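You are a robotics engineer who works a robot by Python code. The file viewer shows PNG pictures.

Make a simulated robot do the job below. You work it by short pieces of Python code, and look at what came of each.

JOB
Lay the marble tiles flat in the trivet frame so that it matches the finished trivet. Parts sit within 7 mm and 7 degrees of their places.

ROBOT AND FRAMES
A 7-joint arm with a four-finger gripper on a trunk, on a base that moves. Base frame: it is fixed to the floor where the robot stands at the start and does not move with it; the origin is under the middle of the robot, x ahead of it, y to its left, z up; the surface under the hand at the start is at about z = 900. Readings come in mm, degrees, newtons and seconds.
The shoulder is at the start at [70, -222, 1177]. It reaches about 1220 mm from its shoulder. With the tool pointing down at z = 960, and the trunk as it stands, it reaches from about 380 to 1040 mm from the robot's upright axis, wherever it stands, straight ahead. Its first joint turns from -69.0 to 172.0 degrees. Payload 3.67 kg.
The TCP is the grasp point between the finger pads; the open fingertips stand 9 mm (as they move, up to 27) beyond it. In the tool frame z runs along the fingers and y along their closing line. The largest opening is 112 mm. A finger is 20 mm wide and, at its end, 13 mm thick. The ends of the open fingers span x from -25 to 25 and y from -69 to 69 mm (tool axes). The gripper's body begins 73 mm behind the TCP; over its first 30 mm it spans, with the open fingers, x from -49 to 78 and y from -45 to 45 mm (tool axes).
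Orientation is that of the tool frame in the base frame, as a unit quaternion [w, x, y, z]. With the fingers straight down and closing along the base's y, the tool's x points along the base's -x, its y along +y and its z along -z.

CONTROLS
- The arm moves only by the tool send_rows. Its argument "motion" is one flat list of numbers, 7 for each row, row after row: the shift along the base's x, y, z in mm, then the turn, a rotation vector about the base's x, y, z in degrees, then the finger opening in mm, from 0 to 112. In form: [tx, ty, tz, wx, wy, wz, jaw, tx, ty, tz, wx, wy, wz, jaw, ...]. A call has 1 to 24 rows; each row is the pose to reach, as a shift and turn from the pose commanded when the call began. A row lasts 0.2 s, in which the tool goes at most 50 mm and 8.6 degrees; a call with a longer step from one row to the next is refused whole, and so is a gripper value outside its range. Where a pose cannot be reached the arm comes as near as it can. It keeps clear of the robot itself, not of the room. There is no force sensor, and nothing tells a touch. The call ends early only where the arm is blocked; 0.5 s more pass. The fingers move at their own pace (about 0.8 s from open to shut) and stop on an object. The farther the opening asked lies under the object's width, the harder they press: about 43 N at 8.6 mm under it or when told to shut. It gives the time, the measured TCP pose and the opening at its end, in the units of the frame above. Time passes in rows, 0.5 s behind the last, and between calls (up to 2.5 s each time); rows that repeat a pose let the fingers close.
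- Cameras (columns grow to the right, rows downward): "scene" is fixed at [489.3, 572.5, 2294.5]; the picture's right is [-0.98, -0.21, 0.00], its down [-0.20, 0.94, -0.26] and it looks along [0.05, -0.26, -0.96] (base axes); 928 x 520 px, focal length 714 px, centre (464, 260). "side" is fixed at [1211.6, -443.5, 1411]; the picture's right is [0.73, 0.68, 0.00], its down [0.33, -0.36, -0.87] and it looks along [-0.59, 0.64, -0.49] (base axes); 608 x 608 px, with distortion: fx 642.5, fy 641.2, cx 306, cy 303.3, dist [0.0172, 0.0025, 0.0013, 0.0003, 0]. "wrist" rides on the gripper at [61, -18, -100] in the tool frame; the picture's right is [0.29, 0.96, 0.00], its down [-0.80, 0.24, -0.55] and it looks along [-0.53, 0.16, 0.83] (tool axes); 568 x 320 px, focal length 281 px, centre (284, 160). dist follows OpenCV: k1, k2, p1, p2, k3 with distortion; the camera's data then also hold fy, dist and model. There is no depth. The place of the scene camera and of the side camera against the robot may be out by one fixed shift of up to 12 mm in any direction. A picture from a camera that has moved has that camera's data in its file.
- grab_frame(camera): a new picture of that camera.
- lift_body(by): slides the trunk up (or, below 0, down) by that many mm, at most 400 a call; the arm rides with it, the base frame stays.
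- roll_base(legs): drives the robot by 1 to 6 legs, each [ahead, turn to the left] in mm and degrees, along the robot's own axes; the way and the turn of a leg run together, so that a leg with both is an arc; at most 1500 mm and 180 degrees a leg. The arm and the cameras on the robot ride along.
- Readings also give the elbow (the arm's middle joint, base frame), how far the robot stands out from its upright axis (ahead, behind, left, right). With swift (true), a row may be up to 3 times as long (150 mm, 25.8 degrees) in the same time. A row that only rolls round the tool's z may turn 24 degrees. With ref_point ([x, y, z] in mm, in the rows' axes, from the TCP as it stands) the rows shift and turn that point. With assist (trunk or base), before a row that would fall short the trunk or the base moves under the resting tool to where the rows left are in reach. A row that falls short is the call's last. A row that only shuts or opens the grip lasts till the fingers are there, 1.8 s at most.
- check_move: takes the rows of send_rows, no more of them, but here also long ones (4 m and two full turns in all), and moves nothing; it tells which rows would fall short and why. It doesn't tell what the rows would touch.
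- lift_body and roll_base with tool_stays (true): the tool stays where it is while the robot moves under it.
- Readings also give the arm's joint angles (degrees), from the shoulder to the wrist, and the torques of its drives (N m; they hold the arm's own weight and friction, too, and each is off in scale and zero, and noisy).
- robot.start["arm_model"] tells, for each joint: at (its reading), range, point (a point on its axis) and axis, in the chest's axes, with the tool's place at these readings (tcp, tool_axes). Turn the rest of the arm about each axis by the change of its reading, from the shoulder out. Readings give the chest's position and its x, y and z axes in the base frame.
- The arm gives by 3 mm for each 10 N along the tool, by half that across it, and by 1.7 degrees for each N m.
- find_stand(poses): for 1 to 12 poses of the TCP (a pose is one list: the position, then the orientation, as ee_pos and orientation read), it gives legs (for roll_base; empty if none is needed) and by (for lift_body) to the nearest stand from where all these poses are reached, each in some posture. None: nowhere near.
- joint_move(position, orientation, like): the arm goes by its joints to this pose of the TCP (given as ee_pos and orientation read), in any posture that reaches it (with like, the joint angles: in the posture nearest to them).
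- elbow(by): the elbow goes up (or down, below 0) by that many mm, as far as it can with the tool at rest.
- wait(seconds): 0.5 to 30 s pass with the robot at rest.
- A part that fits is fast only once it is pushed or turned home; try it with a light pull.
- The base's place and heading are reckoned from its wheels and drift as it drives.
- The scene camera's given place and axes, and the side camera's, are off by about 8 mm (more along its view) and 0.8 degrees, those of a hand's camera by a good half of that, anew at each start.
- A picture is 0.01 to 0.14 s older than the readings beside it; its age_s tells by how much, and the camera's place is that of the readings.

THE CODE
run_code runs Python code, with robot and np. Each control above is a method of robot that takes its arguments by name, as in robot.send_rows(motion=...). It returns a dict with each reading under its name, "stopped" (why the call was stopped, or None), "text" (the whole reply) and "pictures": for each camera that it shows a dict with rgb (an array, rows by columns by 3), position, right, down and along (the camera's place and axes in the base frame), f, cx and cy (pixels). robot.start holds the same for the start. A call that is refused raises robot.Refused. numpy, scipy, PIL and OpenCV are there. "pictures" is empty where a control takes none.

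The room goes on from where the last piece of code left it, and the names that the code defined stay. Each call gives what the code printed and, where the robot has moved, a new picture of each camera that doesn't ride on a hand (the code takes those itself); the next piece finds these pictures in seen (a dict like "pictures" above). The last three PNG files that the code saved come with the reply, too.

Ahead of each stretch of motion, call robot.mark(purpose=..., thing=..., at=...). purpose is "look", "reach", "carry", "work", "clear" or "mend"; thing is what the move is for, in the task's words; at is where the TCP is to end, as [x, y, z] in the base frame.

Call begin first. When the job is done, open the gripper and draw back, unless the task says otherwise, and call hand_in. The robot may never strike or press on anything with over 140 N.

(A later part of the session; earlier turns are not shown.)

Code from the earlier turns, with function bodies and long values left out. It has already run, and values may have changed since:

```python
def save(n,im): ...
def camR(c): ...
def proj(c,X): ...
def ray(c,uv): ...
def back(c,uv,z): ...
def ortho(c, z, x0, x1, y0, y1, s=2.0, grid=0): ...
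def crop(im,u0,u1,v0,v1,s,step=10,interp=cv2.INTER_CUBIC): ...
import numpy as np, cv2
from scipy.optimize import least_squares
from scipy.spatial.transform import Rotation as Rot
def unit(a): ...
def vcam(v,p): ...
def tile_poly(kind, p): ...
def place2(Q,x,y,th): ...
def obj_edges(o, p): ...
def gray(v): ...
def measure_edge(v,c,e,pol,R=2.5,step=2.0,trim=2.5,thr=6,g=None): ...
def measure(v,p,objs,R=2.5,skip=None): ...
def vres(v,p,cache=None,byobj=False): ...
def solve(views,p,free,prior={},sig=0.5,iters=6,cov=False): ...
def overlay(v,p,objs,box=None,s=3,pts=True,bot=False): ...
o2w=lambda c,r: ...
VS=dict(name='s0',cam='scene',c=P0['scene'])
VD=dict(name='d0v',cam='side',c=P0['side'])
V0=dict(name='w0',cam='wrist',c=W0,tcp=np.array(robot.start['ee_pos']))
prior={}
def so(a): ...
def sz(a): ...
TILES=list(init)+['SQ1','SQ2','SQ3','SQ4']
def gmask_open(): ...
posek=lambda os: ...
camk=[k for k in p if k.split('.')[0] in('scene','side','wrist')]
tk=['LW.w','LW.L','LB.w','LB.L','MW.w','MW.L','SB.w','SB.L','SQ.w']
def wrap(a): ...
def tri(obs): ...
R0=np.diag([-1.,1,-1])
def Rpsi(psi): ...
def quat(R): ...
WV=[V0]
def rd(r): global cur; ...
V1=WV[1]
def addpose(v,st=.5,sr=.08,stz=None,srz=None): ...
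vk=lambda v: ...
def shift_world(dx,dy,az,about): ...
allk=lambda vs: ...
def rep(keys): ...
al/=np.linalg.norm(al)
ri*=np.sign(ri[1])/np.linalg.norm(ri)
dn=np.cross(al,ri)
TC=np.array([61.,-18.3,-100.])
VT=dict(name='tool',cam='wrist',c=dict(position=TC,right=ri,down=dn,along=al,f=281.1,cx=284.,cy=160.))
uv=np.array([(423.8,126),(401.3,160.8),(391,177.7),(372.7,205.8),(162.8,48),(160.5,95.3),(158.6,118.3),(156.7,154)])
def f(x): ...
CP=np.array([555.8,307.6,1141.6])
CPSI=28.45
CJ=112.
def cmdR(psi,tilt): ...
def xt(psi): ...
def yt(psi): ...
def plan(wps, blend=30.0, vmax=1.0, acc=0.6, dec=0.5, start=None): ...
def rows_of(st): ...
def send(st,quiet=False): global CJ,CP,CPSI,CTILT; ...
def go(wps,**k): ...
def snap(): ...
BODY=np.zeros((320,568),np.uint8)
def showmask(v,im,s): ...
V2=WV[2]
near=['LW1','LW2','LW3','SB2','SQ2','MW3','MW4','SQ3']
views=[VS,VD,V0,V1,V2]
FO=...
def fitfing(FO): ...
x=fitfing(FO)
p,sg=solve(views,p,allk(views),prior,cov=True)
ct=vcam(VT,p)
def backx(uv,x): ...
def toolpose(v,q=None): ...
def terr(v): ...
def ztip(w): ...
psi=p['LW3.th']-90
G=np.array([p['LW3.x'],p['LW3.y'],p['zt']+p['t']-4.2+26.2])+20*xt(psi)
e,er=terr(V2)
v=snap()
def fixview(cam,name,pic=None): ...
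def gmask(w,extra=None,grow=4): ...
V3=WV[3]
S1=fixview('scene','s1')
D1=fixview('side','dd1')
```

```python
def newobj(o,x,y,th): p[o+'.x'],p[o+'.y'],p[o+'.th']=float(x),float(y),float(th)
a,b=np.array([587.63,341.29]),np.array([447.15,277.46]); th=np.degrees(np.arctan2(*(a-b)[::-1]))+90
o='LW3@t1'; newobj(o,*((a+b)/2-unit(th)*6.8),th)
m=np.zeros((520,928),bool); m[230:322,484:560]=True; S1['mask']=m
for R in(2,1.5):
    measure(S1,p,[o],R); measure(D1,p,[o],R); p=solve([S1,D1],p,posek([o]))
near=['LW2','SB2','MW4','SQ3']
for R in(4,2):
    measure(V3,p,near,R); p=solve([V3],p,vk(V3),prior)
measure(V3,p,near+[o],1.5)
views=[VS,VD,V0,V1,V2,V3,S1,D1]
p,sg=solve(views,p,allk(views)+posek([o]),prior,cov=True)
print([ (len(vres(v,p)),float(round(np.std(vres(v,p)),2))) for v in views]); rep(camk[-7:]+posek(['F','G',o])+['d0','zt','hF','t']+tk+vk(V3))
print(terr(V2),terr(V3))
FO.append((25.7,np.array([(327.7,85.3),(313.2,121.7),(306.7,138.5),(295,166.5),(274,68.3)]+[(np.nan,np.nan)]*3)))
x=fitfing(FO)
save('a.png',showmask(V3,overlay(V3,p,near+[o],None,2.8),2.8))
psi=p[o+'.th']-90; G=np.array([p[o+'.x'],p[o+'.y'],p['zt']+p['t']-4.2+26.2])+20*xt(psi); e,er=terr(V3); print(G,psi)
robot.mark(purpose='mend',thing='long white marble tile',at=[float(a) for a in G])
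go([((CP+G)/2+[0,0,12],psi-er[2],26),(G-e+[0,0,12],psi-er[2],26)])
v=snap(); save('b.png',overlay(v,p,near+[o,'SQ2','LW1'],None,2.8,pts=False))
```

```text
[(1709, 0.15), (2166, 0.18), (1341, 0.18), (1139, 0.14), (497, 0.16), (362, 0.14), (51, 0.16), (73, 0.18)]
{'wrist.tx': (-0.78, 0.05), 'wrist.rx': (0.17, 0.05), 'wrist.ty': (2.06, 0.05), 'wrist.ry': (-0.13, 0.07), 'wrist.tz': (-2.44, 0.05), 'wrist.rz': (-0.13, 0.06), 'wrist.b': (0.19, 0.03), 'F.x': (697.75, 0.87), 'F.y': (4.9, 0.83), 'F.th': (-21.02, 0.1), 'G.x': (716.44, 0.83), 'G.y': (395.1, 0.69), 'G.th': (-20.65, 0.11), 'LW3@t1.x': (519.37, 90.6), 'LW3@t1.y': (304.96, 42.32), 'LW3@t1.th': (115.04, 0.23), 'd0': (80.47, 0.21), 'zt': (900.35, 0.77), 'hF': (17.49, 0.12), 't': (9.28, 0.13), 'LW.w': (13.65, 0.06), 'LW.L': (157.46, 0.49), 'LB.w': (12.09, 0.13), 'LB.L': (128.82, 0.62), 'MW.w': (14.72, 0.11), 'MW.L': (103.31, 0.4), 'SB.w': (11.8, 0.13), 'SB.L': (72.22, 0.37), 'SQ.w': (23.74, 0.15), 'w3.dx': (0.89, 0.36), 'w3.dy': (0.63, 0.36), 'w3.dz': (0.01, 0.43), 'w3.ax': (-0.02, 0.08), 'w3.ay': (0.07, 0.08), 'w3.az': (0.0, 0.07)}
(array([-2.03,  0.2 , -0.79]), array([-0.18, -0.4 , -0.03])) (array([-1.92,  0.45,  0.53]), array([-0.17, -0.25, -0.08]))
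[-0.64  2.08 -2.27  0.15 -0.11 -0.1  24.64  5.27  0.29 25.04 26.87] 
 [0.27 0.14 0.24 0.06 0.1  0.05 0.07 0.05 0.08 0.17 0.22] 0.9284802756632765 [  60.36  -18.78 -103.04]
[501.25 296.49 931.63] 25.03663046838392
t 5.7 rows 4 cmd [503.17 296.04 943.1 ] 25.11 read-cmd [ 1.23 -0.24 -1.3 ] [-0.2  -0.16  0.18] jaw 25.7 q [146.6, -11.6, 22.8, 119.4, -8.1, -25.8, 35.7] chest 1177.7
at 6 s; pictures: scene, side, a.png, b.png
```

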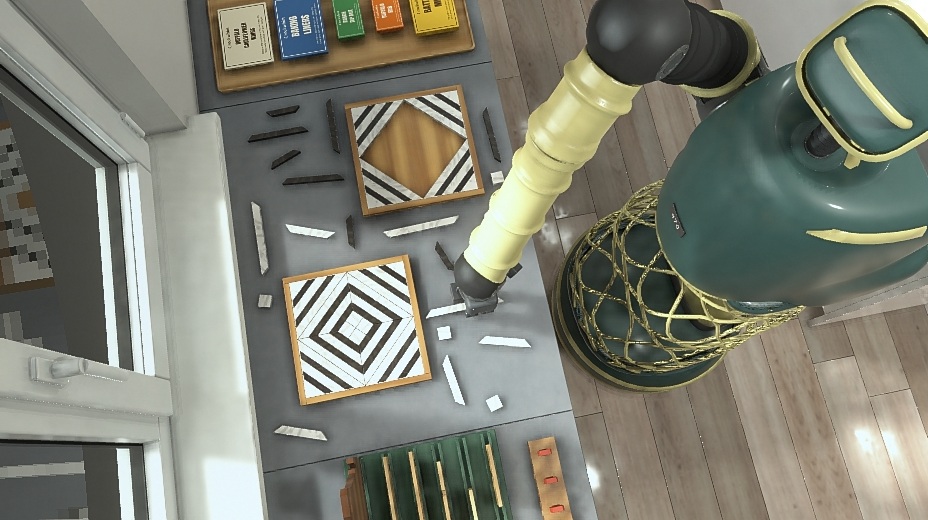

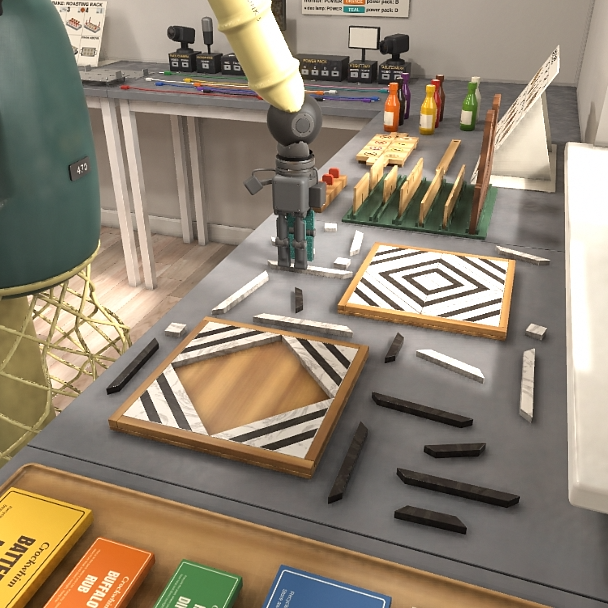

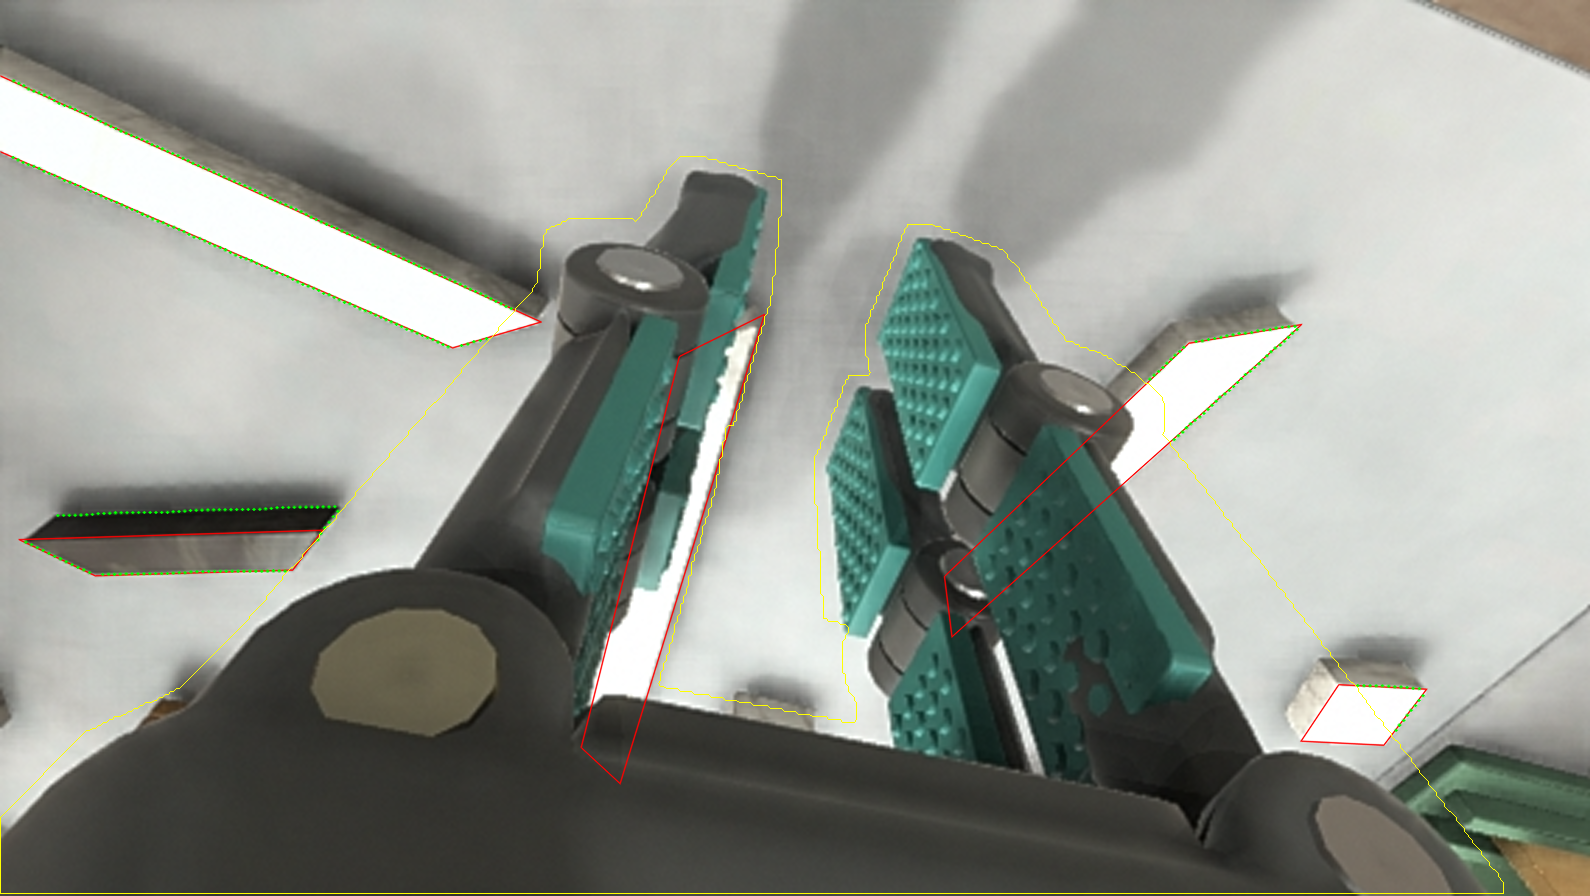

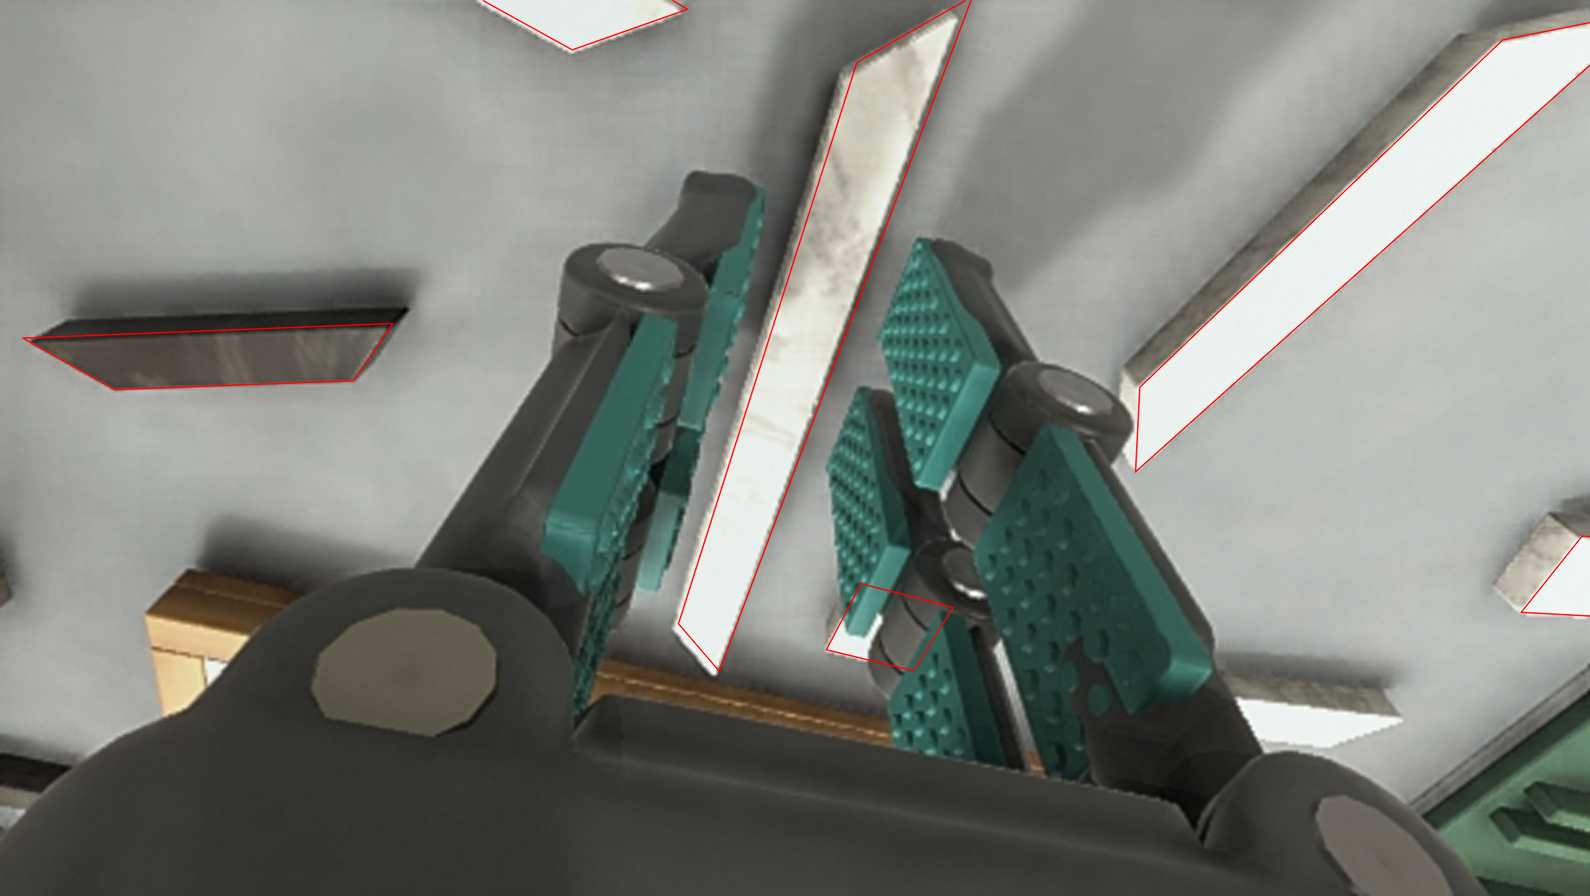

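```python
V4=WV[4]; V4['mask']=gmask(V4['jaw'],grow=2); addpose(V4,.6,.12)
near=['LW2','SB2','MW4','SQ3','MW3']
for R in(4,2):
    measure(V4,p,near,R); p=solve([V4],p,vk(V4),prior)
for R in(5,2,1.5):
    measure(V4,p,near+[o],R); p=solve([V4],p,vk(V4)+posek([o]),prior)
measure(S1,p,[o],1.5); measure(D1,p,[o],1.5)
views=[VS,VD,V0,V1,V2,V3,S1,D1,V4]
p,sg=solve(views,p,allk(views)+posek([o]),prior,cov=True)
print([ (len(vres(v,p)),float(round(np.std(vres(v,p)),2))) for v in views]); rep(camk[-7:]+posek(['F','G',o])+['d0','zt','hF','t']+tk+vk(V4))
print(terr(V2),terr(V3),terr(V4))
def intool(v,o):
    P,R=toolpose(v); E,_=obj_edges(o,p); z=E[0,0,2]
    c=(np.array([p[o+'.x'],p[o+'.y'],z])-P)@R; n=np.r_[unit(p[o+'.th']),0]@R
    return c,np.degrees(np.arctan2(n[0],abs(n[1]))),np.array([0,0,-1.])@R
print(intool(V4,o))
save('a.png',showmask(V4,overlay(V4,p,near+[o],None,2.8),2.8))
```

```text
[(1709, 0.15), (2166, 0.18), (1341, 0.18), (1139, 0.14), (497, 0.16), (362, 0.14), (53, 0.18), (73, 0.24), (625, 0.26)]
{'wrist.tx': (-0.78, 0.05), 'wrist.rx': (0.18, 0.05), 'wrist.ty': (2.06, 0.05), 'wrist.ry': (-0.14, 0.07), 'wrist.tz': (-2.44, 0.05), 'wrist.rz': (-0.13, 0.06), 'wrist.b': (0.19, 0.03), 'F.x': (697.89, 0.78), 'F.y': (4.78, 0.76), 'F.th': (-21.02, 0.1), 'G.x': (716.64, 0.74), 'G.y': (394.97, 0.64), 'G.th': (-20.66, 0.1), 'LW3@t1.x': (521.56, 0.4), 'LW3@t1.y': (305.34, 0.37), 'LW3@t1.th': (115.15, 0.1), 'd0': (80.47, 0.19), 'zt': (900.27, 0.65), 'hF': (17.55, 0.11), 't': (9.34, 0.12), 'LW.w': (13.59, 0.06), 'LW.L': (157.43, 0.42), 'LB.w': (12.05, 0.12), 'LB.L': (128.75, 0.59), 'MW.w': (14.74, 0.07), 'MW.L': (103.46, 0.36), 'SB.w': (11.71, 0.09), 'SB.L': (72.22, 0.3), 'SQ.w': (23.74, 0.13), 'w4.dx': (-0.55, 0.3), 'w4.dy': (0.1, 0.3), 'w4.dz': (0.15, 0.35), 'w4.ax': (-0.06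, 0.06), 'w4.ay': (-0.0, 0.07), 'w4.az': (0.01, 0.06)}
(array([-1.9 ,  0.09, -0.81]), array([-0.16, -0.42, -0.02])) (array([-1.78,  0.5 ,  0.38]), array([-0.15, -0.27, -0.06])) (array([-0.79, -0.33,  0.4 ]), array([-0.14, -0.13,  0.24]))
(array([-21.42,   0.6 ,  33.91]), np.float64(-0.20638464892295927), array([0., 0., 1.]))
at 6 s; pictures: a.png
```

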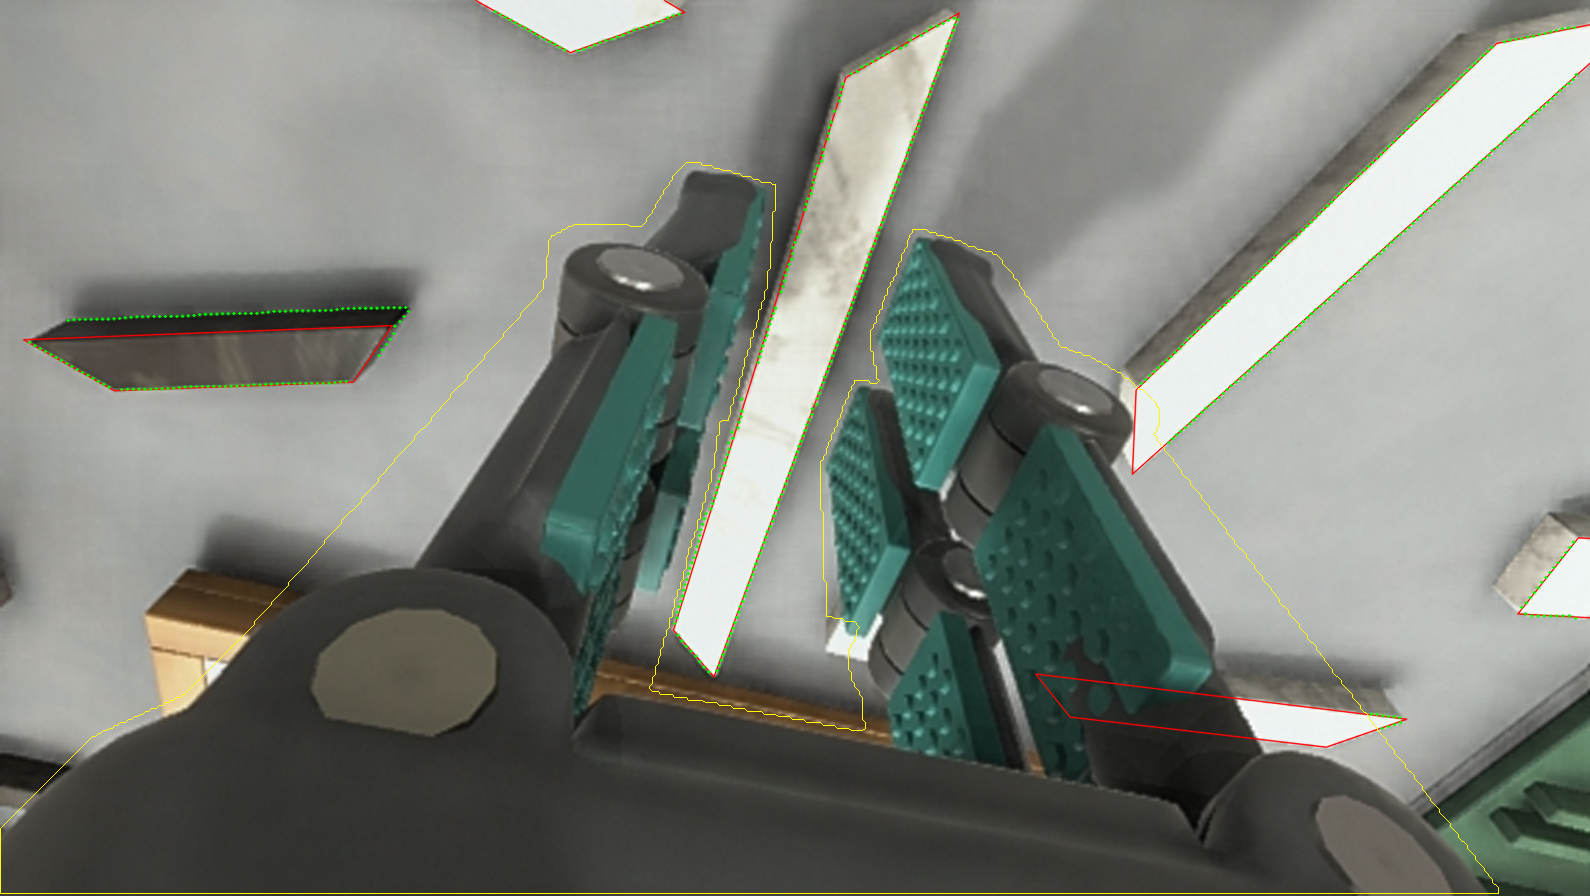

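```python
def st(pos,psi,jaw,tilt=(0,0,0)): return np.r_[pos,psi,jaw,tilt]
T=CP+0.6*yt(CPSI)+[0,0,-12.0]; ps=CPSI-0.2
rows=list(plan([(T,ps,22)],vmax=.2,acc=.3,dec=.15))+[st(T,ps,8)]
send(rows)
v=snap(); print(cur['joint torques'])
save('a.png',crop(v['c']['rgb'],0,568,0,320,2.8,20)); save('b.png',crop(v['c']['rgb'],200,400,0,260,6))
save('c.png',crop(robot.grab_frame(camera='side')['pictures']['side']['rgb'],250,370,210,300,10))
```

```text
t 7.0 rows 4 cmd [502.91 296.58 931.1 ] 24.91 read-cmd [ 0.29  0.92 -0.5 ] [-0.06 -0.25 -0.32] jaw 13.9 q [145.5, -12.4, 22.5, 119.3, -7.9, -24.6, 36.1] chest 1177.7
[36.26, 11.75, -3.01, -8.62, 0.54, -0.34, 0.38]
at 7 s; pictures: scene, side, a.png, b.png, c.png
```

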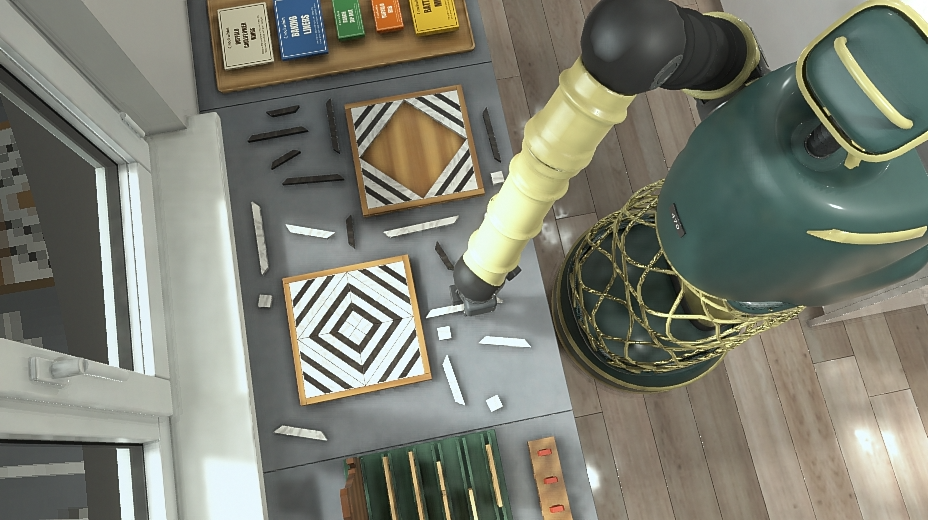

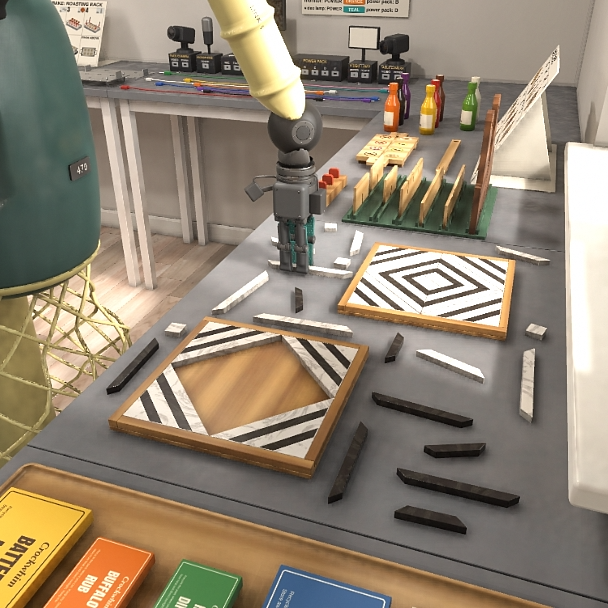

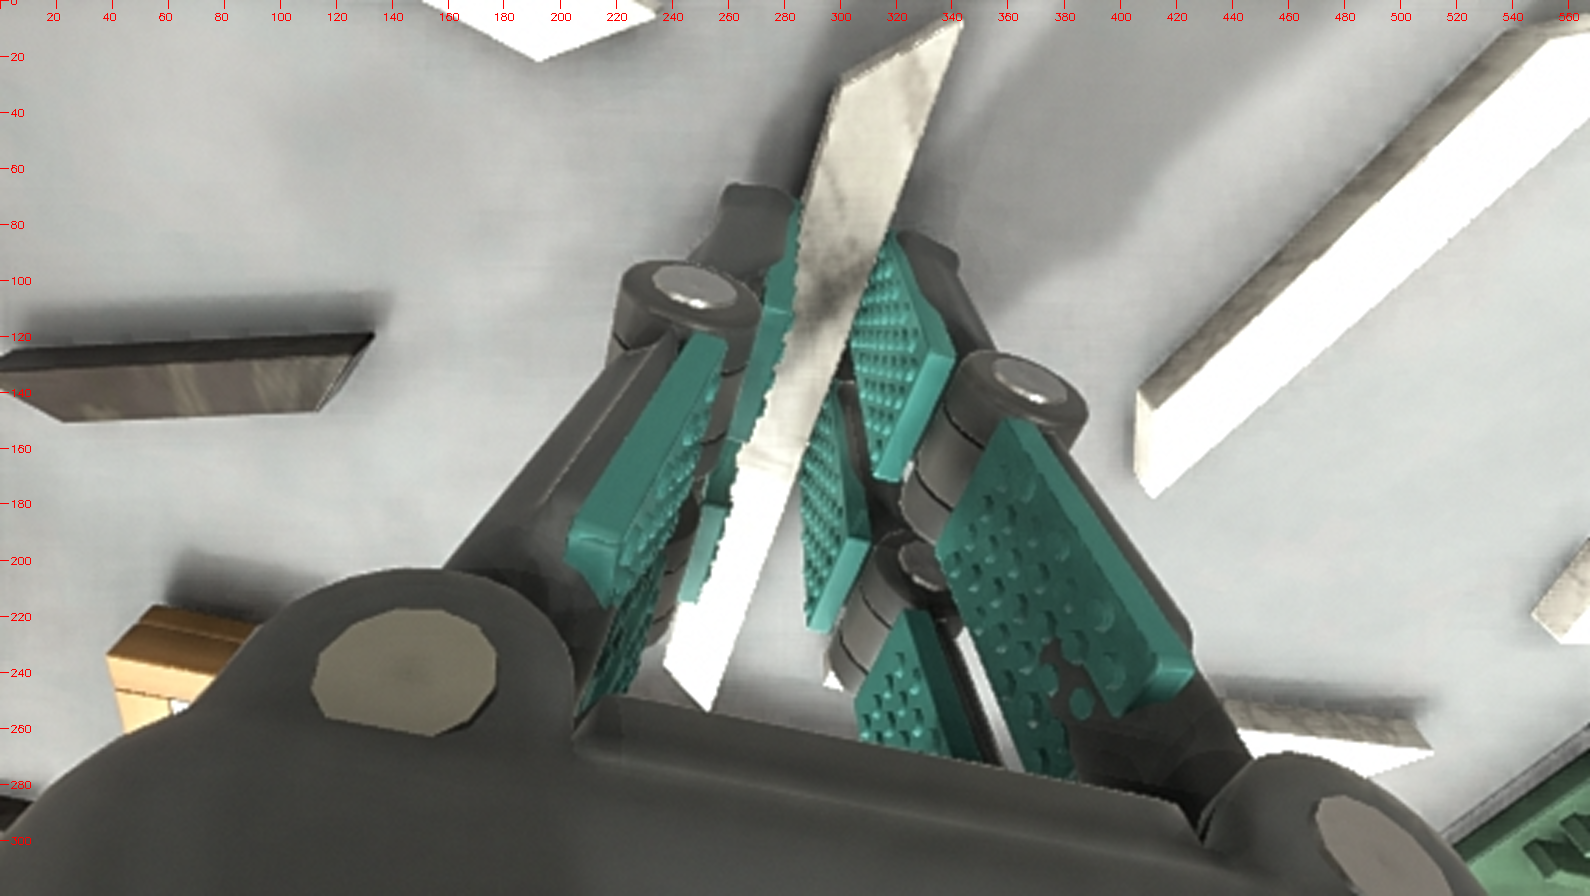

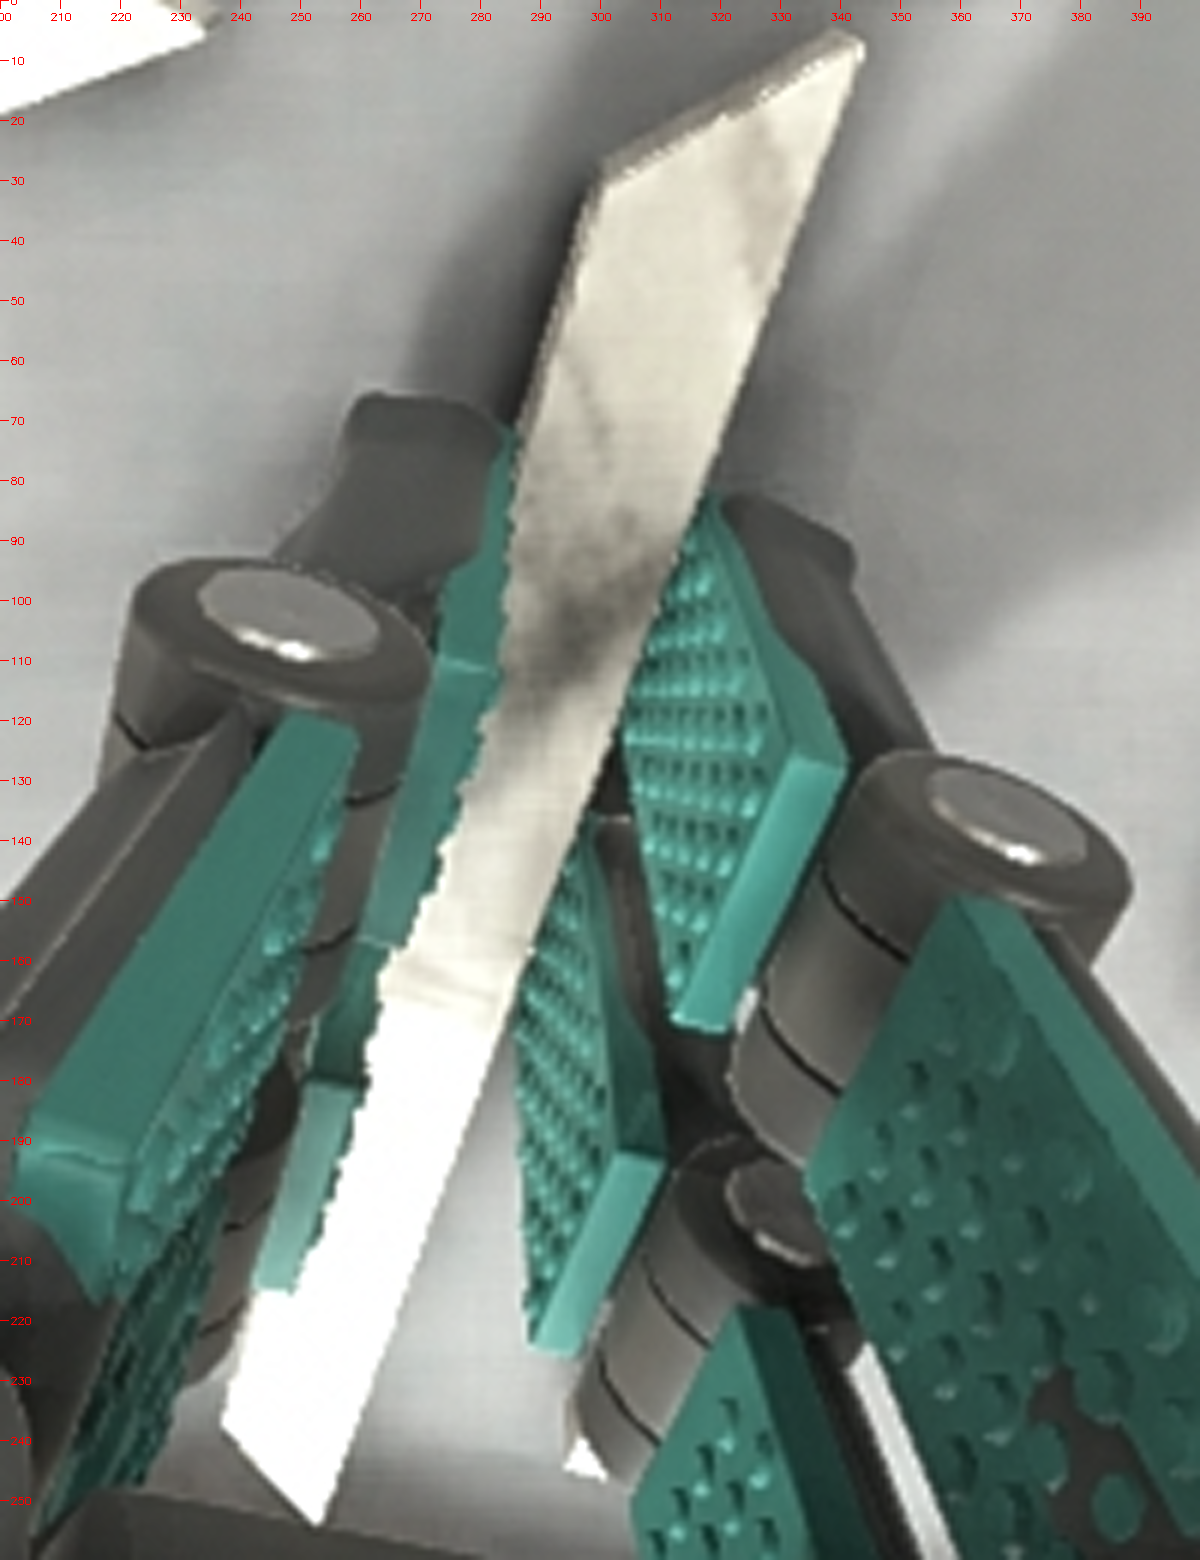

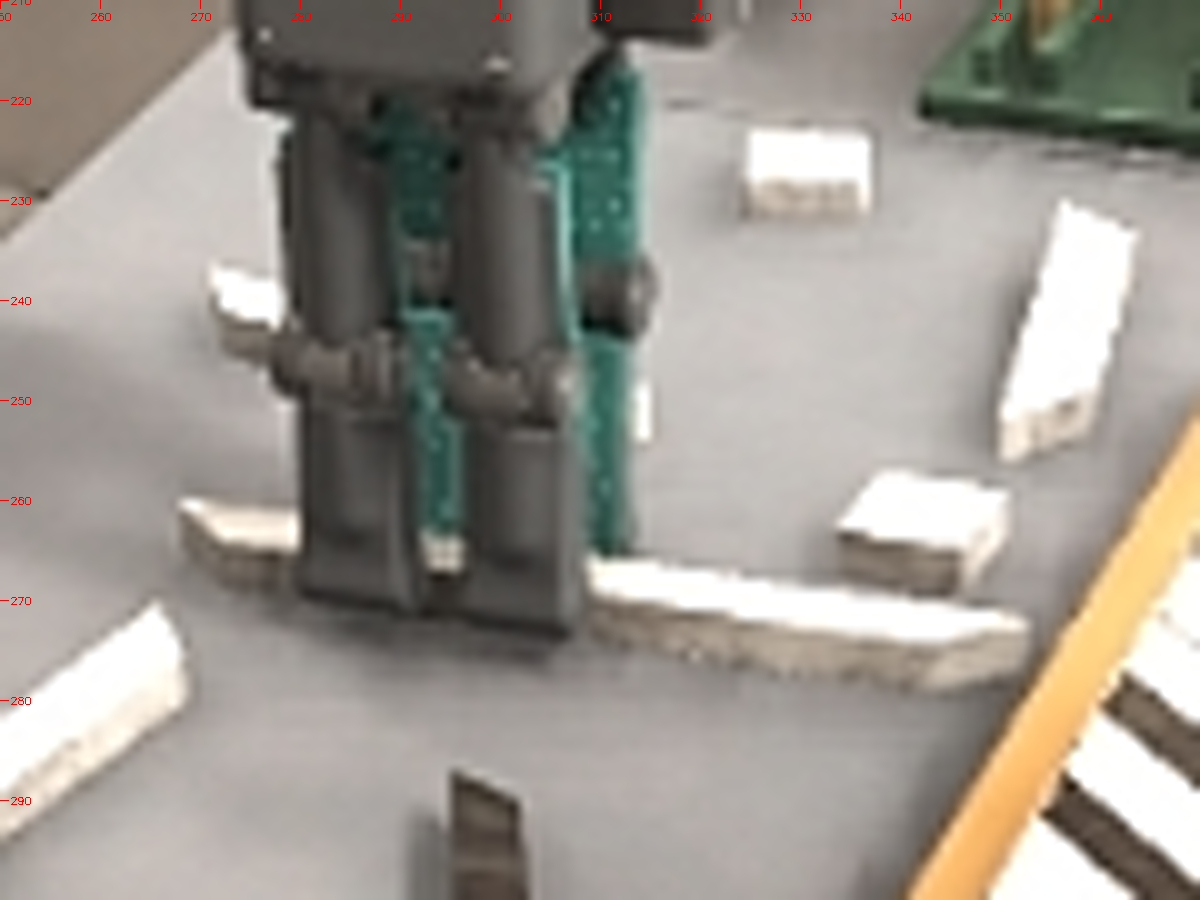

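```python
V5=WV[5]; V5['mask']=gmask(V5['jaw'],grow=3); addpose(V5,.6,.12)
near=['LW2','SB2','MW4','MW3']
for R in(4,2,1.5):
    measure(V5,p,near,R); p=solve([V5],p,vk(V5),prior)
print(terr(V5),intool(V5,o))
def leftmask(w):
    m=BODY.copy(); ct=vcam(VT,p); h=w/2; z=ztip(w)
    X=np.array([(x,-y,zz) for x in(-26,26) for y,zz in((h-.5,z),(h+13,z),(h-.3,z-39),(h+15,z-39))])
    cv2.fillConvexPoly(m,cv2.convexHull(np.round(proj(ct,X)).astype(np.int32)),1)
    return cv2.dilate(m,np.ones((5,5),np.uint8))>0
def handview(v):
    c=dict(position=R0@TC,right=R0@ri,down=R0@dn,along=R0@al,f=281.1,cx=284.,cy=160.,rgb=v['c']['rgb'])
    h=dict(name='h'+v['name'],cam='wrist',c=c,tcp=np.array([0,0,-22.]),M={},mask=leftmask(v['jaw']))
    addpose(h,1e-3,.5,1e-3,1e-3); return h
def fithand(v,o,init,zsig=.5,Rs=(3,2,1.5),tsig=.5):
    global p
    h=handview(v); ob=o.split('@')[0]+'@'+h['name']; newobj(ob,*init[:3]); p[ob+'.z']=init[3]-p['t']; prior[ob+'.z']=(p[ob+'.z'],zsig)
    n=h['name']; prior[n+'.ax']=(0,tsig); prior[n+'.ay']=(0,tsig)
    for R in Rs:
        measure(h,p,[ob],R); p,s_=solve([h],p,posek([ob])+[ob+'.z',n+'.ax',n+'.ay'],prior,cov=True)
    out=np.array([p[ob+'.x'],p[ob+'.y'],p[ob+'.th'],p[ob+'.z']+p['t'],-p[n+'.ax'],-p[n+'.ay']])
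    print('in hand x,y,th,ztop,roll,pitch',out,'sd',np.array(list(s_.values())),'rms',round(np.std(vres(h,p)),2),len(vres(h,p)))
    return h,ob,out
c,a,_=intool(V5,o)
H5,ob,hp=fithand(V5,o,(-c[0],0,90,-c[2]))
ch=vcam(H5,p)
im=ortho(ch,hp[3],-64,-34,-15,15,24,5); im2=ortho(ch,hp[3],76,106,-15,15,24,5)
for I,x1 in((im,-34),(im2,106)):
    for e in obj_edges(ob,p)[0][:4]:
        f=lambda q:(int((15-q[1])*24),int((x1-q[0])*24)); cv2.line(I,f(e[0]),f(e[1]),(255,0,0),1)
save('a.png',np.hstack([im,im2])); save('b.png',showmask(H5,overlay(H5,p,[ob],None,2.8),2.8))
```

```text
(array([-0.98,  0.63,  0.79]), array([-0.16, -0.19, -0.13])) (array([-21.18,  -0.76,  22.32]), np.float64(0.36626417649802273), array([0., 0., 1.]))
in hand x,y,th,ztop,roll,pitch [ 21.33  -0.28  90.01 -22.69  -0.02  -0.19] sd [0.1  0.06 0.05 0.33 0.49 0.21] rms 0.32 178
at 7 s; pictures: a.png, b.png
```

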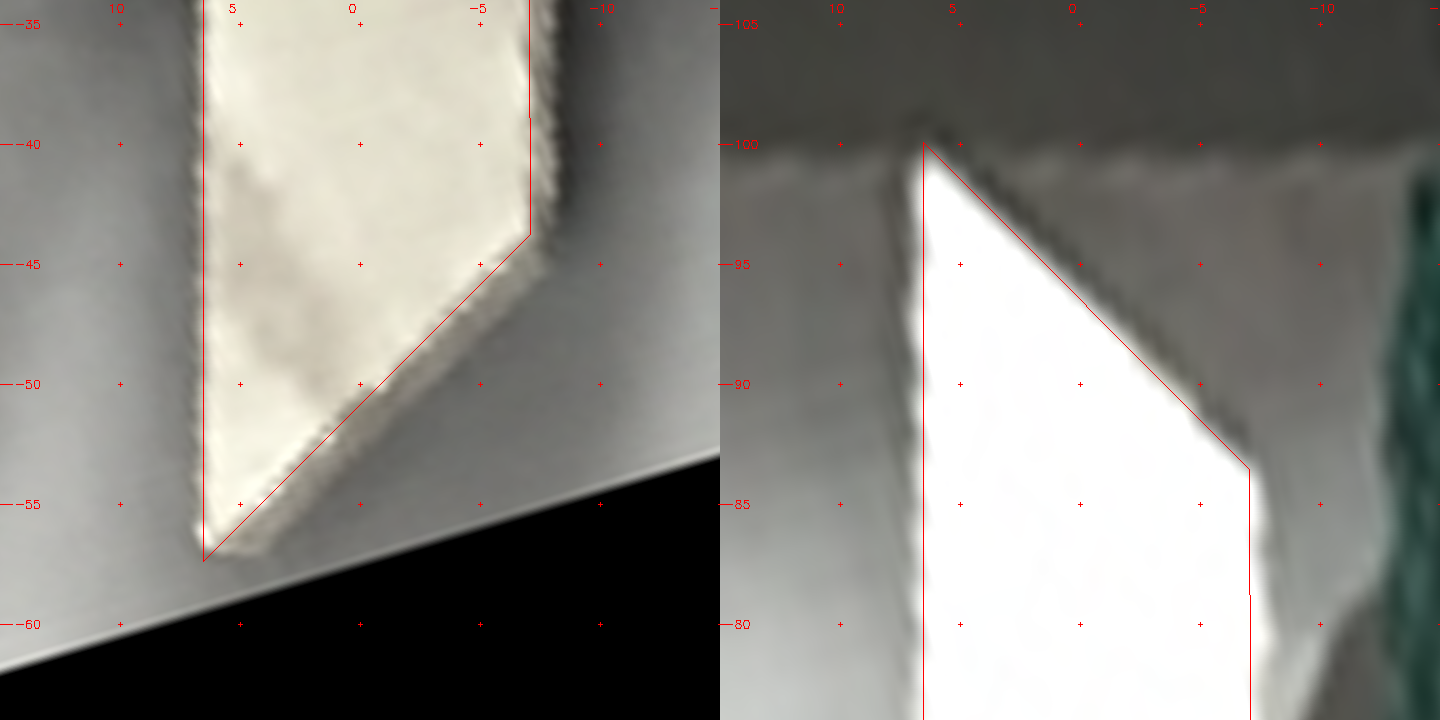

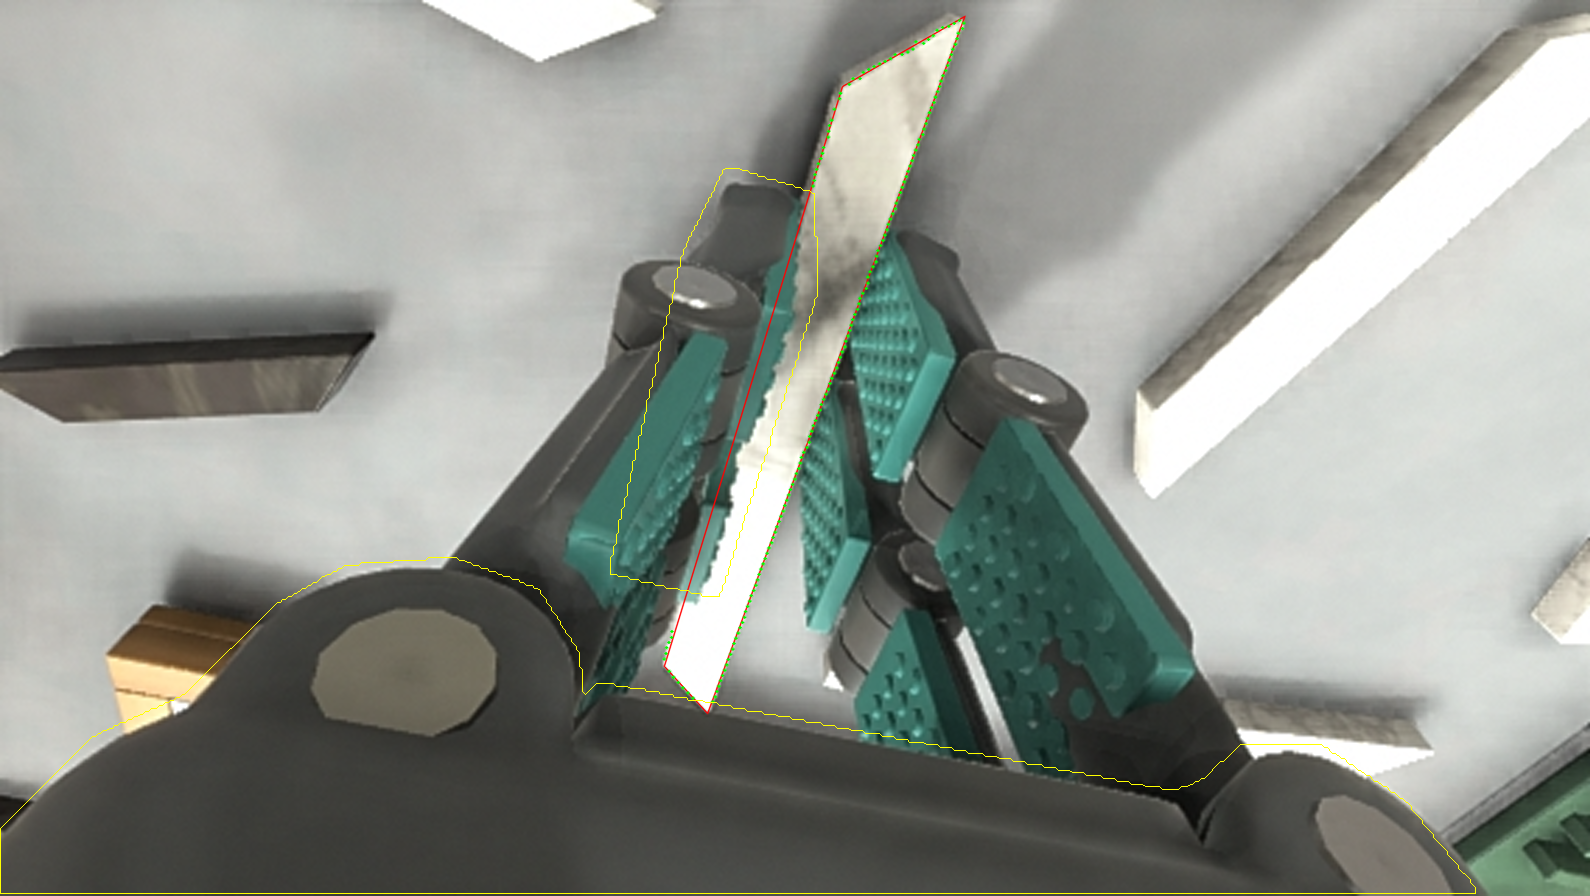

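```python
def slot(k,a,b=0,F='F'):
    th=p[F+'.th']+90*k; return place2(np.array([a,b],float),p[F+'.x'],p[F+'.y'],th),th
def tcp_for(xy,th,hp,near_psi):
    # tool pose that puts the held tile (hand pose hp) at xy, th
    psi=near_psi+wrap(th-hp[2]-near_psi)
    return xy-place2(np.array(hp[:2]),0,0,psi),psi
def checked(stt):
    stt=np.array(stt); i=np.unique(np.r_[np.linspace(0,len(stt)-1,min(len(stt),20)).astype(int)])
    r=robot.check_move(motion=rows_of(stt[i]))
    if 'every row' not in r['text']: raise RuntimeError(r['text'])
    return stt
ZF=p['zt']+p['hF']
xy,th=slot(1,71.5); T,psi=tcp_for(xy,th,hp,-21); H=np.r_[T,ZF+5+22.5+p['t']]+[1,0,-.5]; print(H,psi)
robot.mark(purpose='carry',thing='long white marble tile',at=[float(H[0]),float(H[1]),float(H[2]-9)])
send(checked(plan([(np.r_[CP[:2],985],CPSI,CJ),(np.r_[H[:2],985],psi,CJ),(H,psi,CJ)],blend=[40,30],dec=.3)))
v=snap(); v['mask']=gmask(v['jaw'],grow=3)
save('a.png',overlay(v,p,['F'],None,2.8,pts=False))
```

```text
[704.73  79.44 954.16] -21.03665437281026
t 9.5 rows 10 cmd [704.73  79.44 954.16] -21.04 read-cmd [ 1.37 -1.94 -1.46] [-0.25 -0.07 -0.17] jaw 13.9 q [144.7, 2.9, -3.3, 116.4, -0.9, -28.3, 45.9] chest 1177.6
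at 9 s; pictures: scene, side, a.png
```

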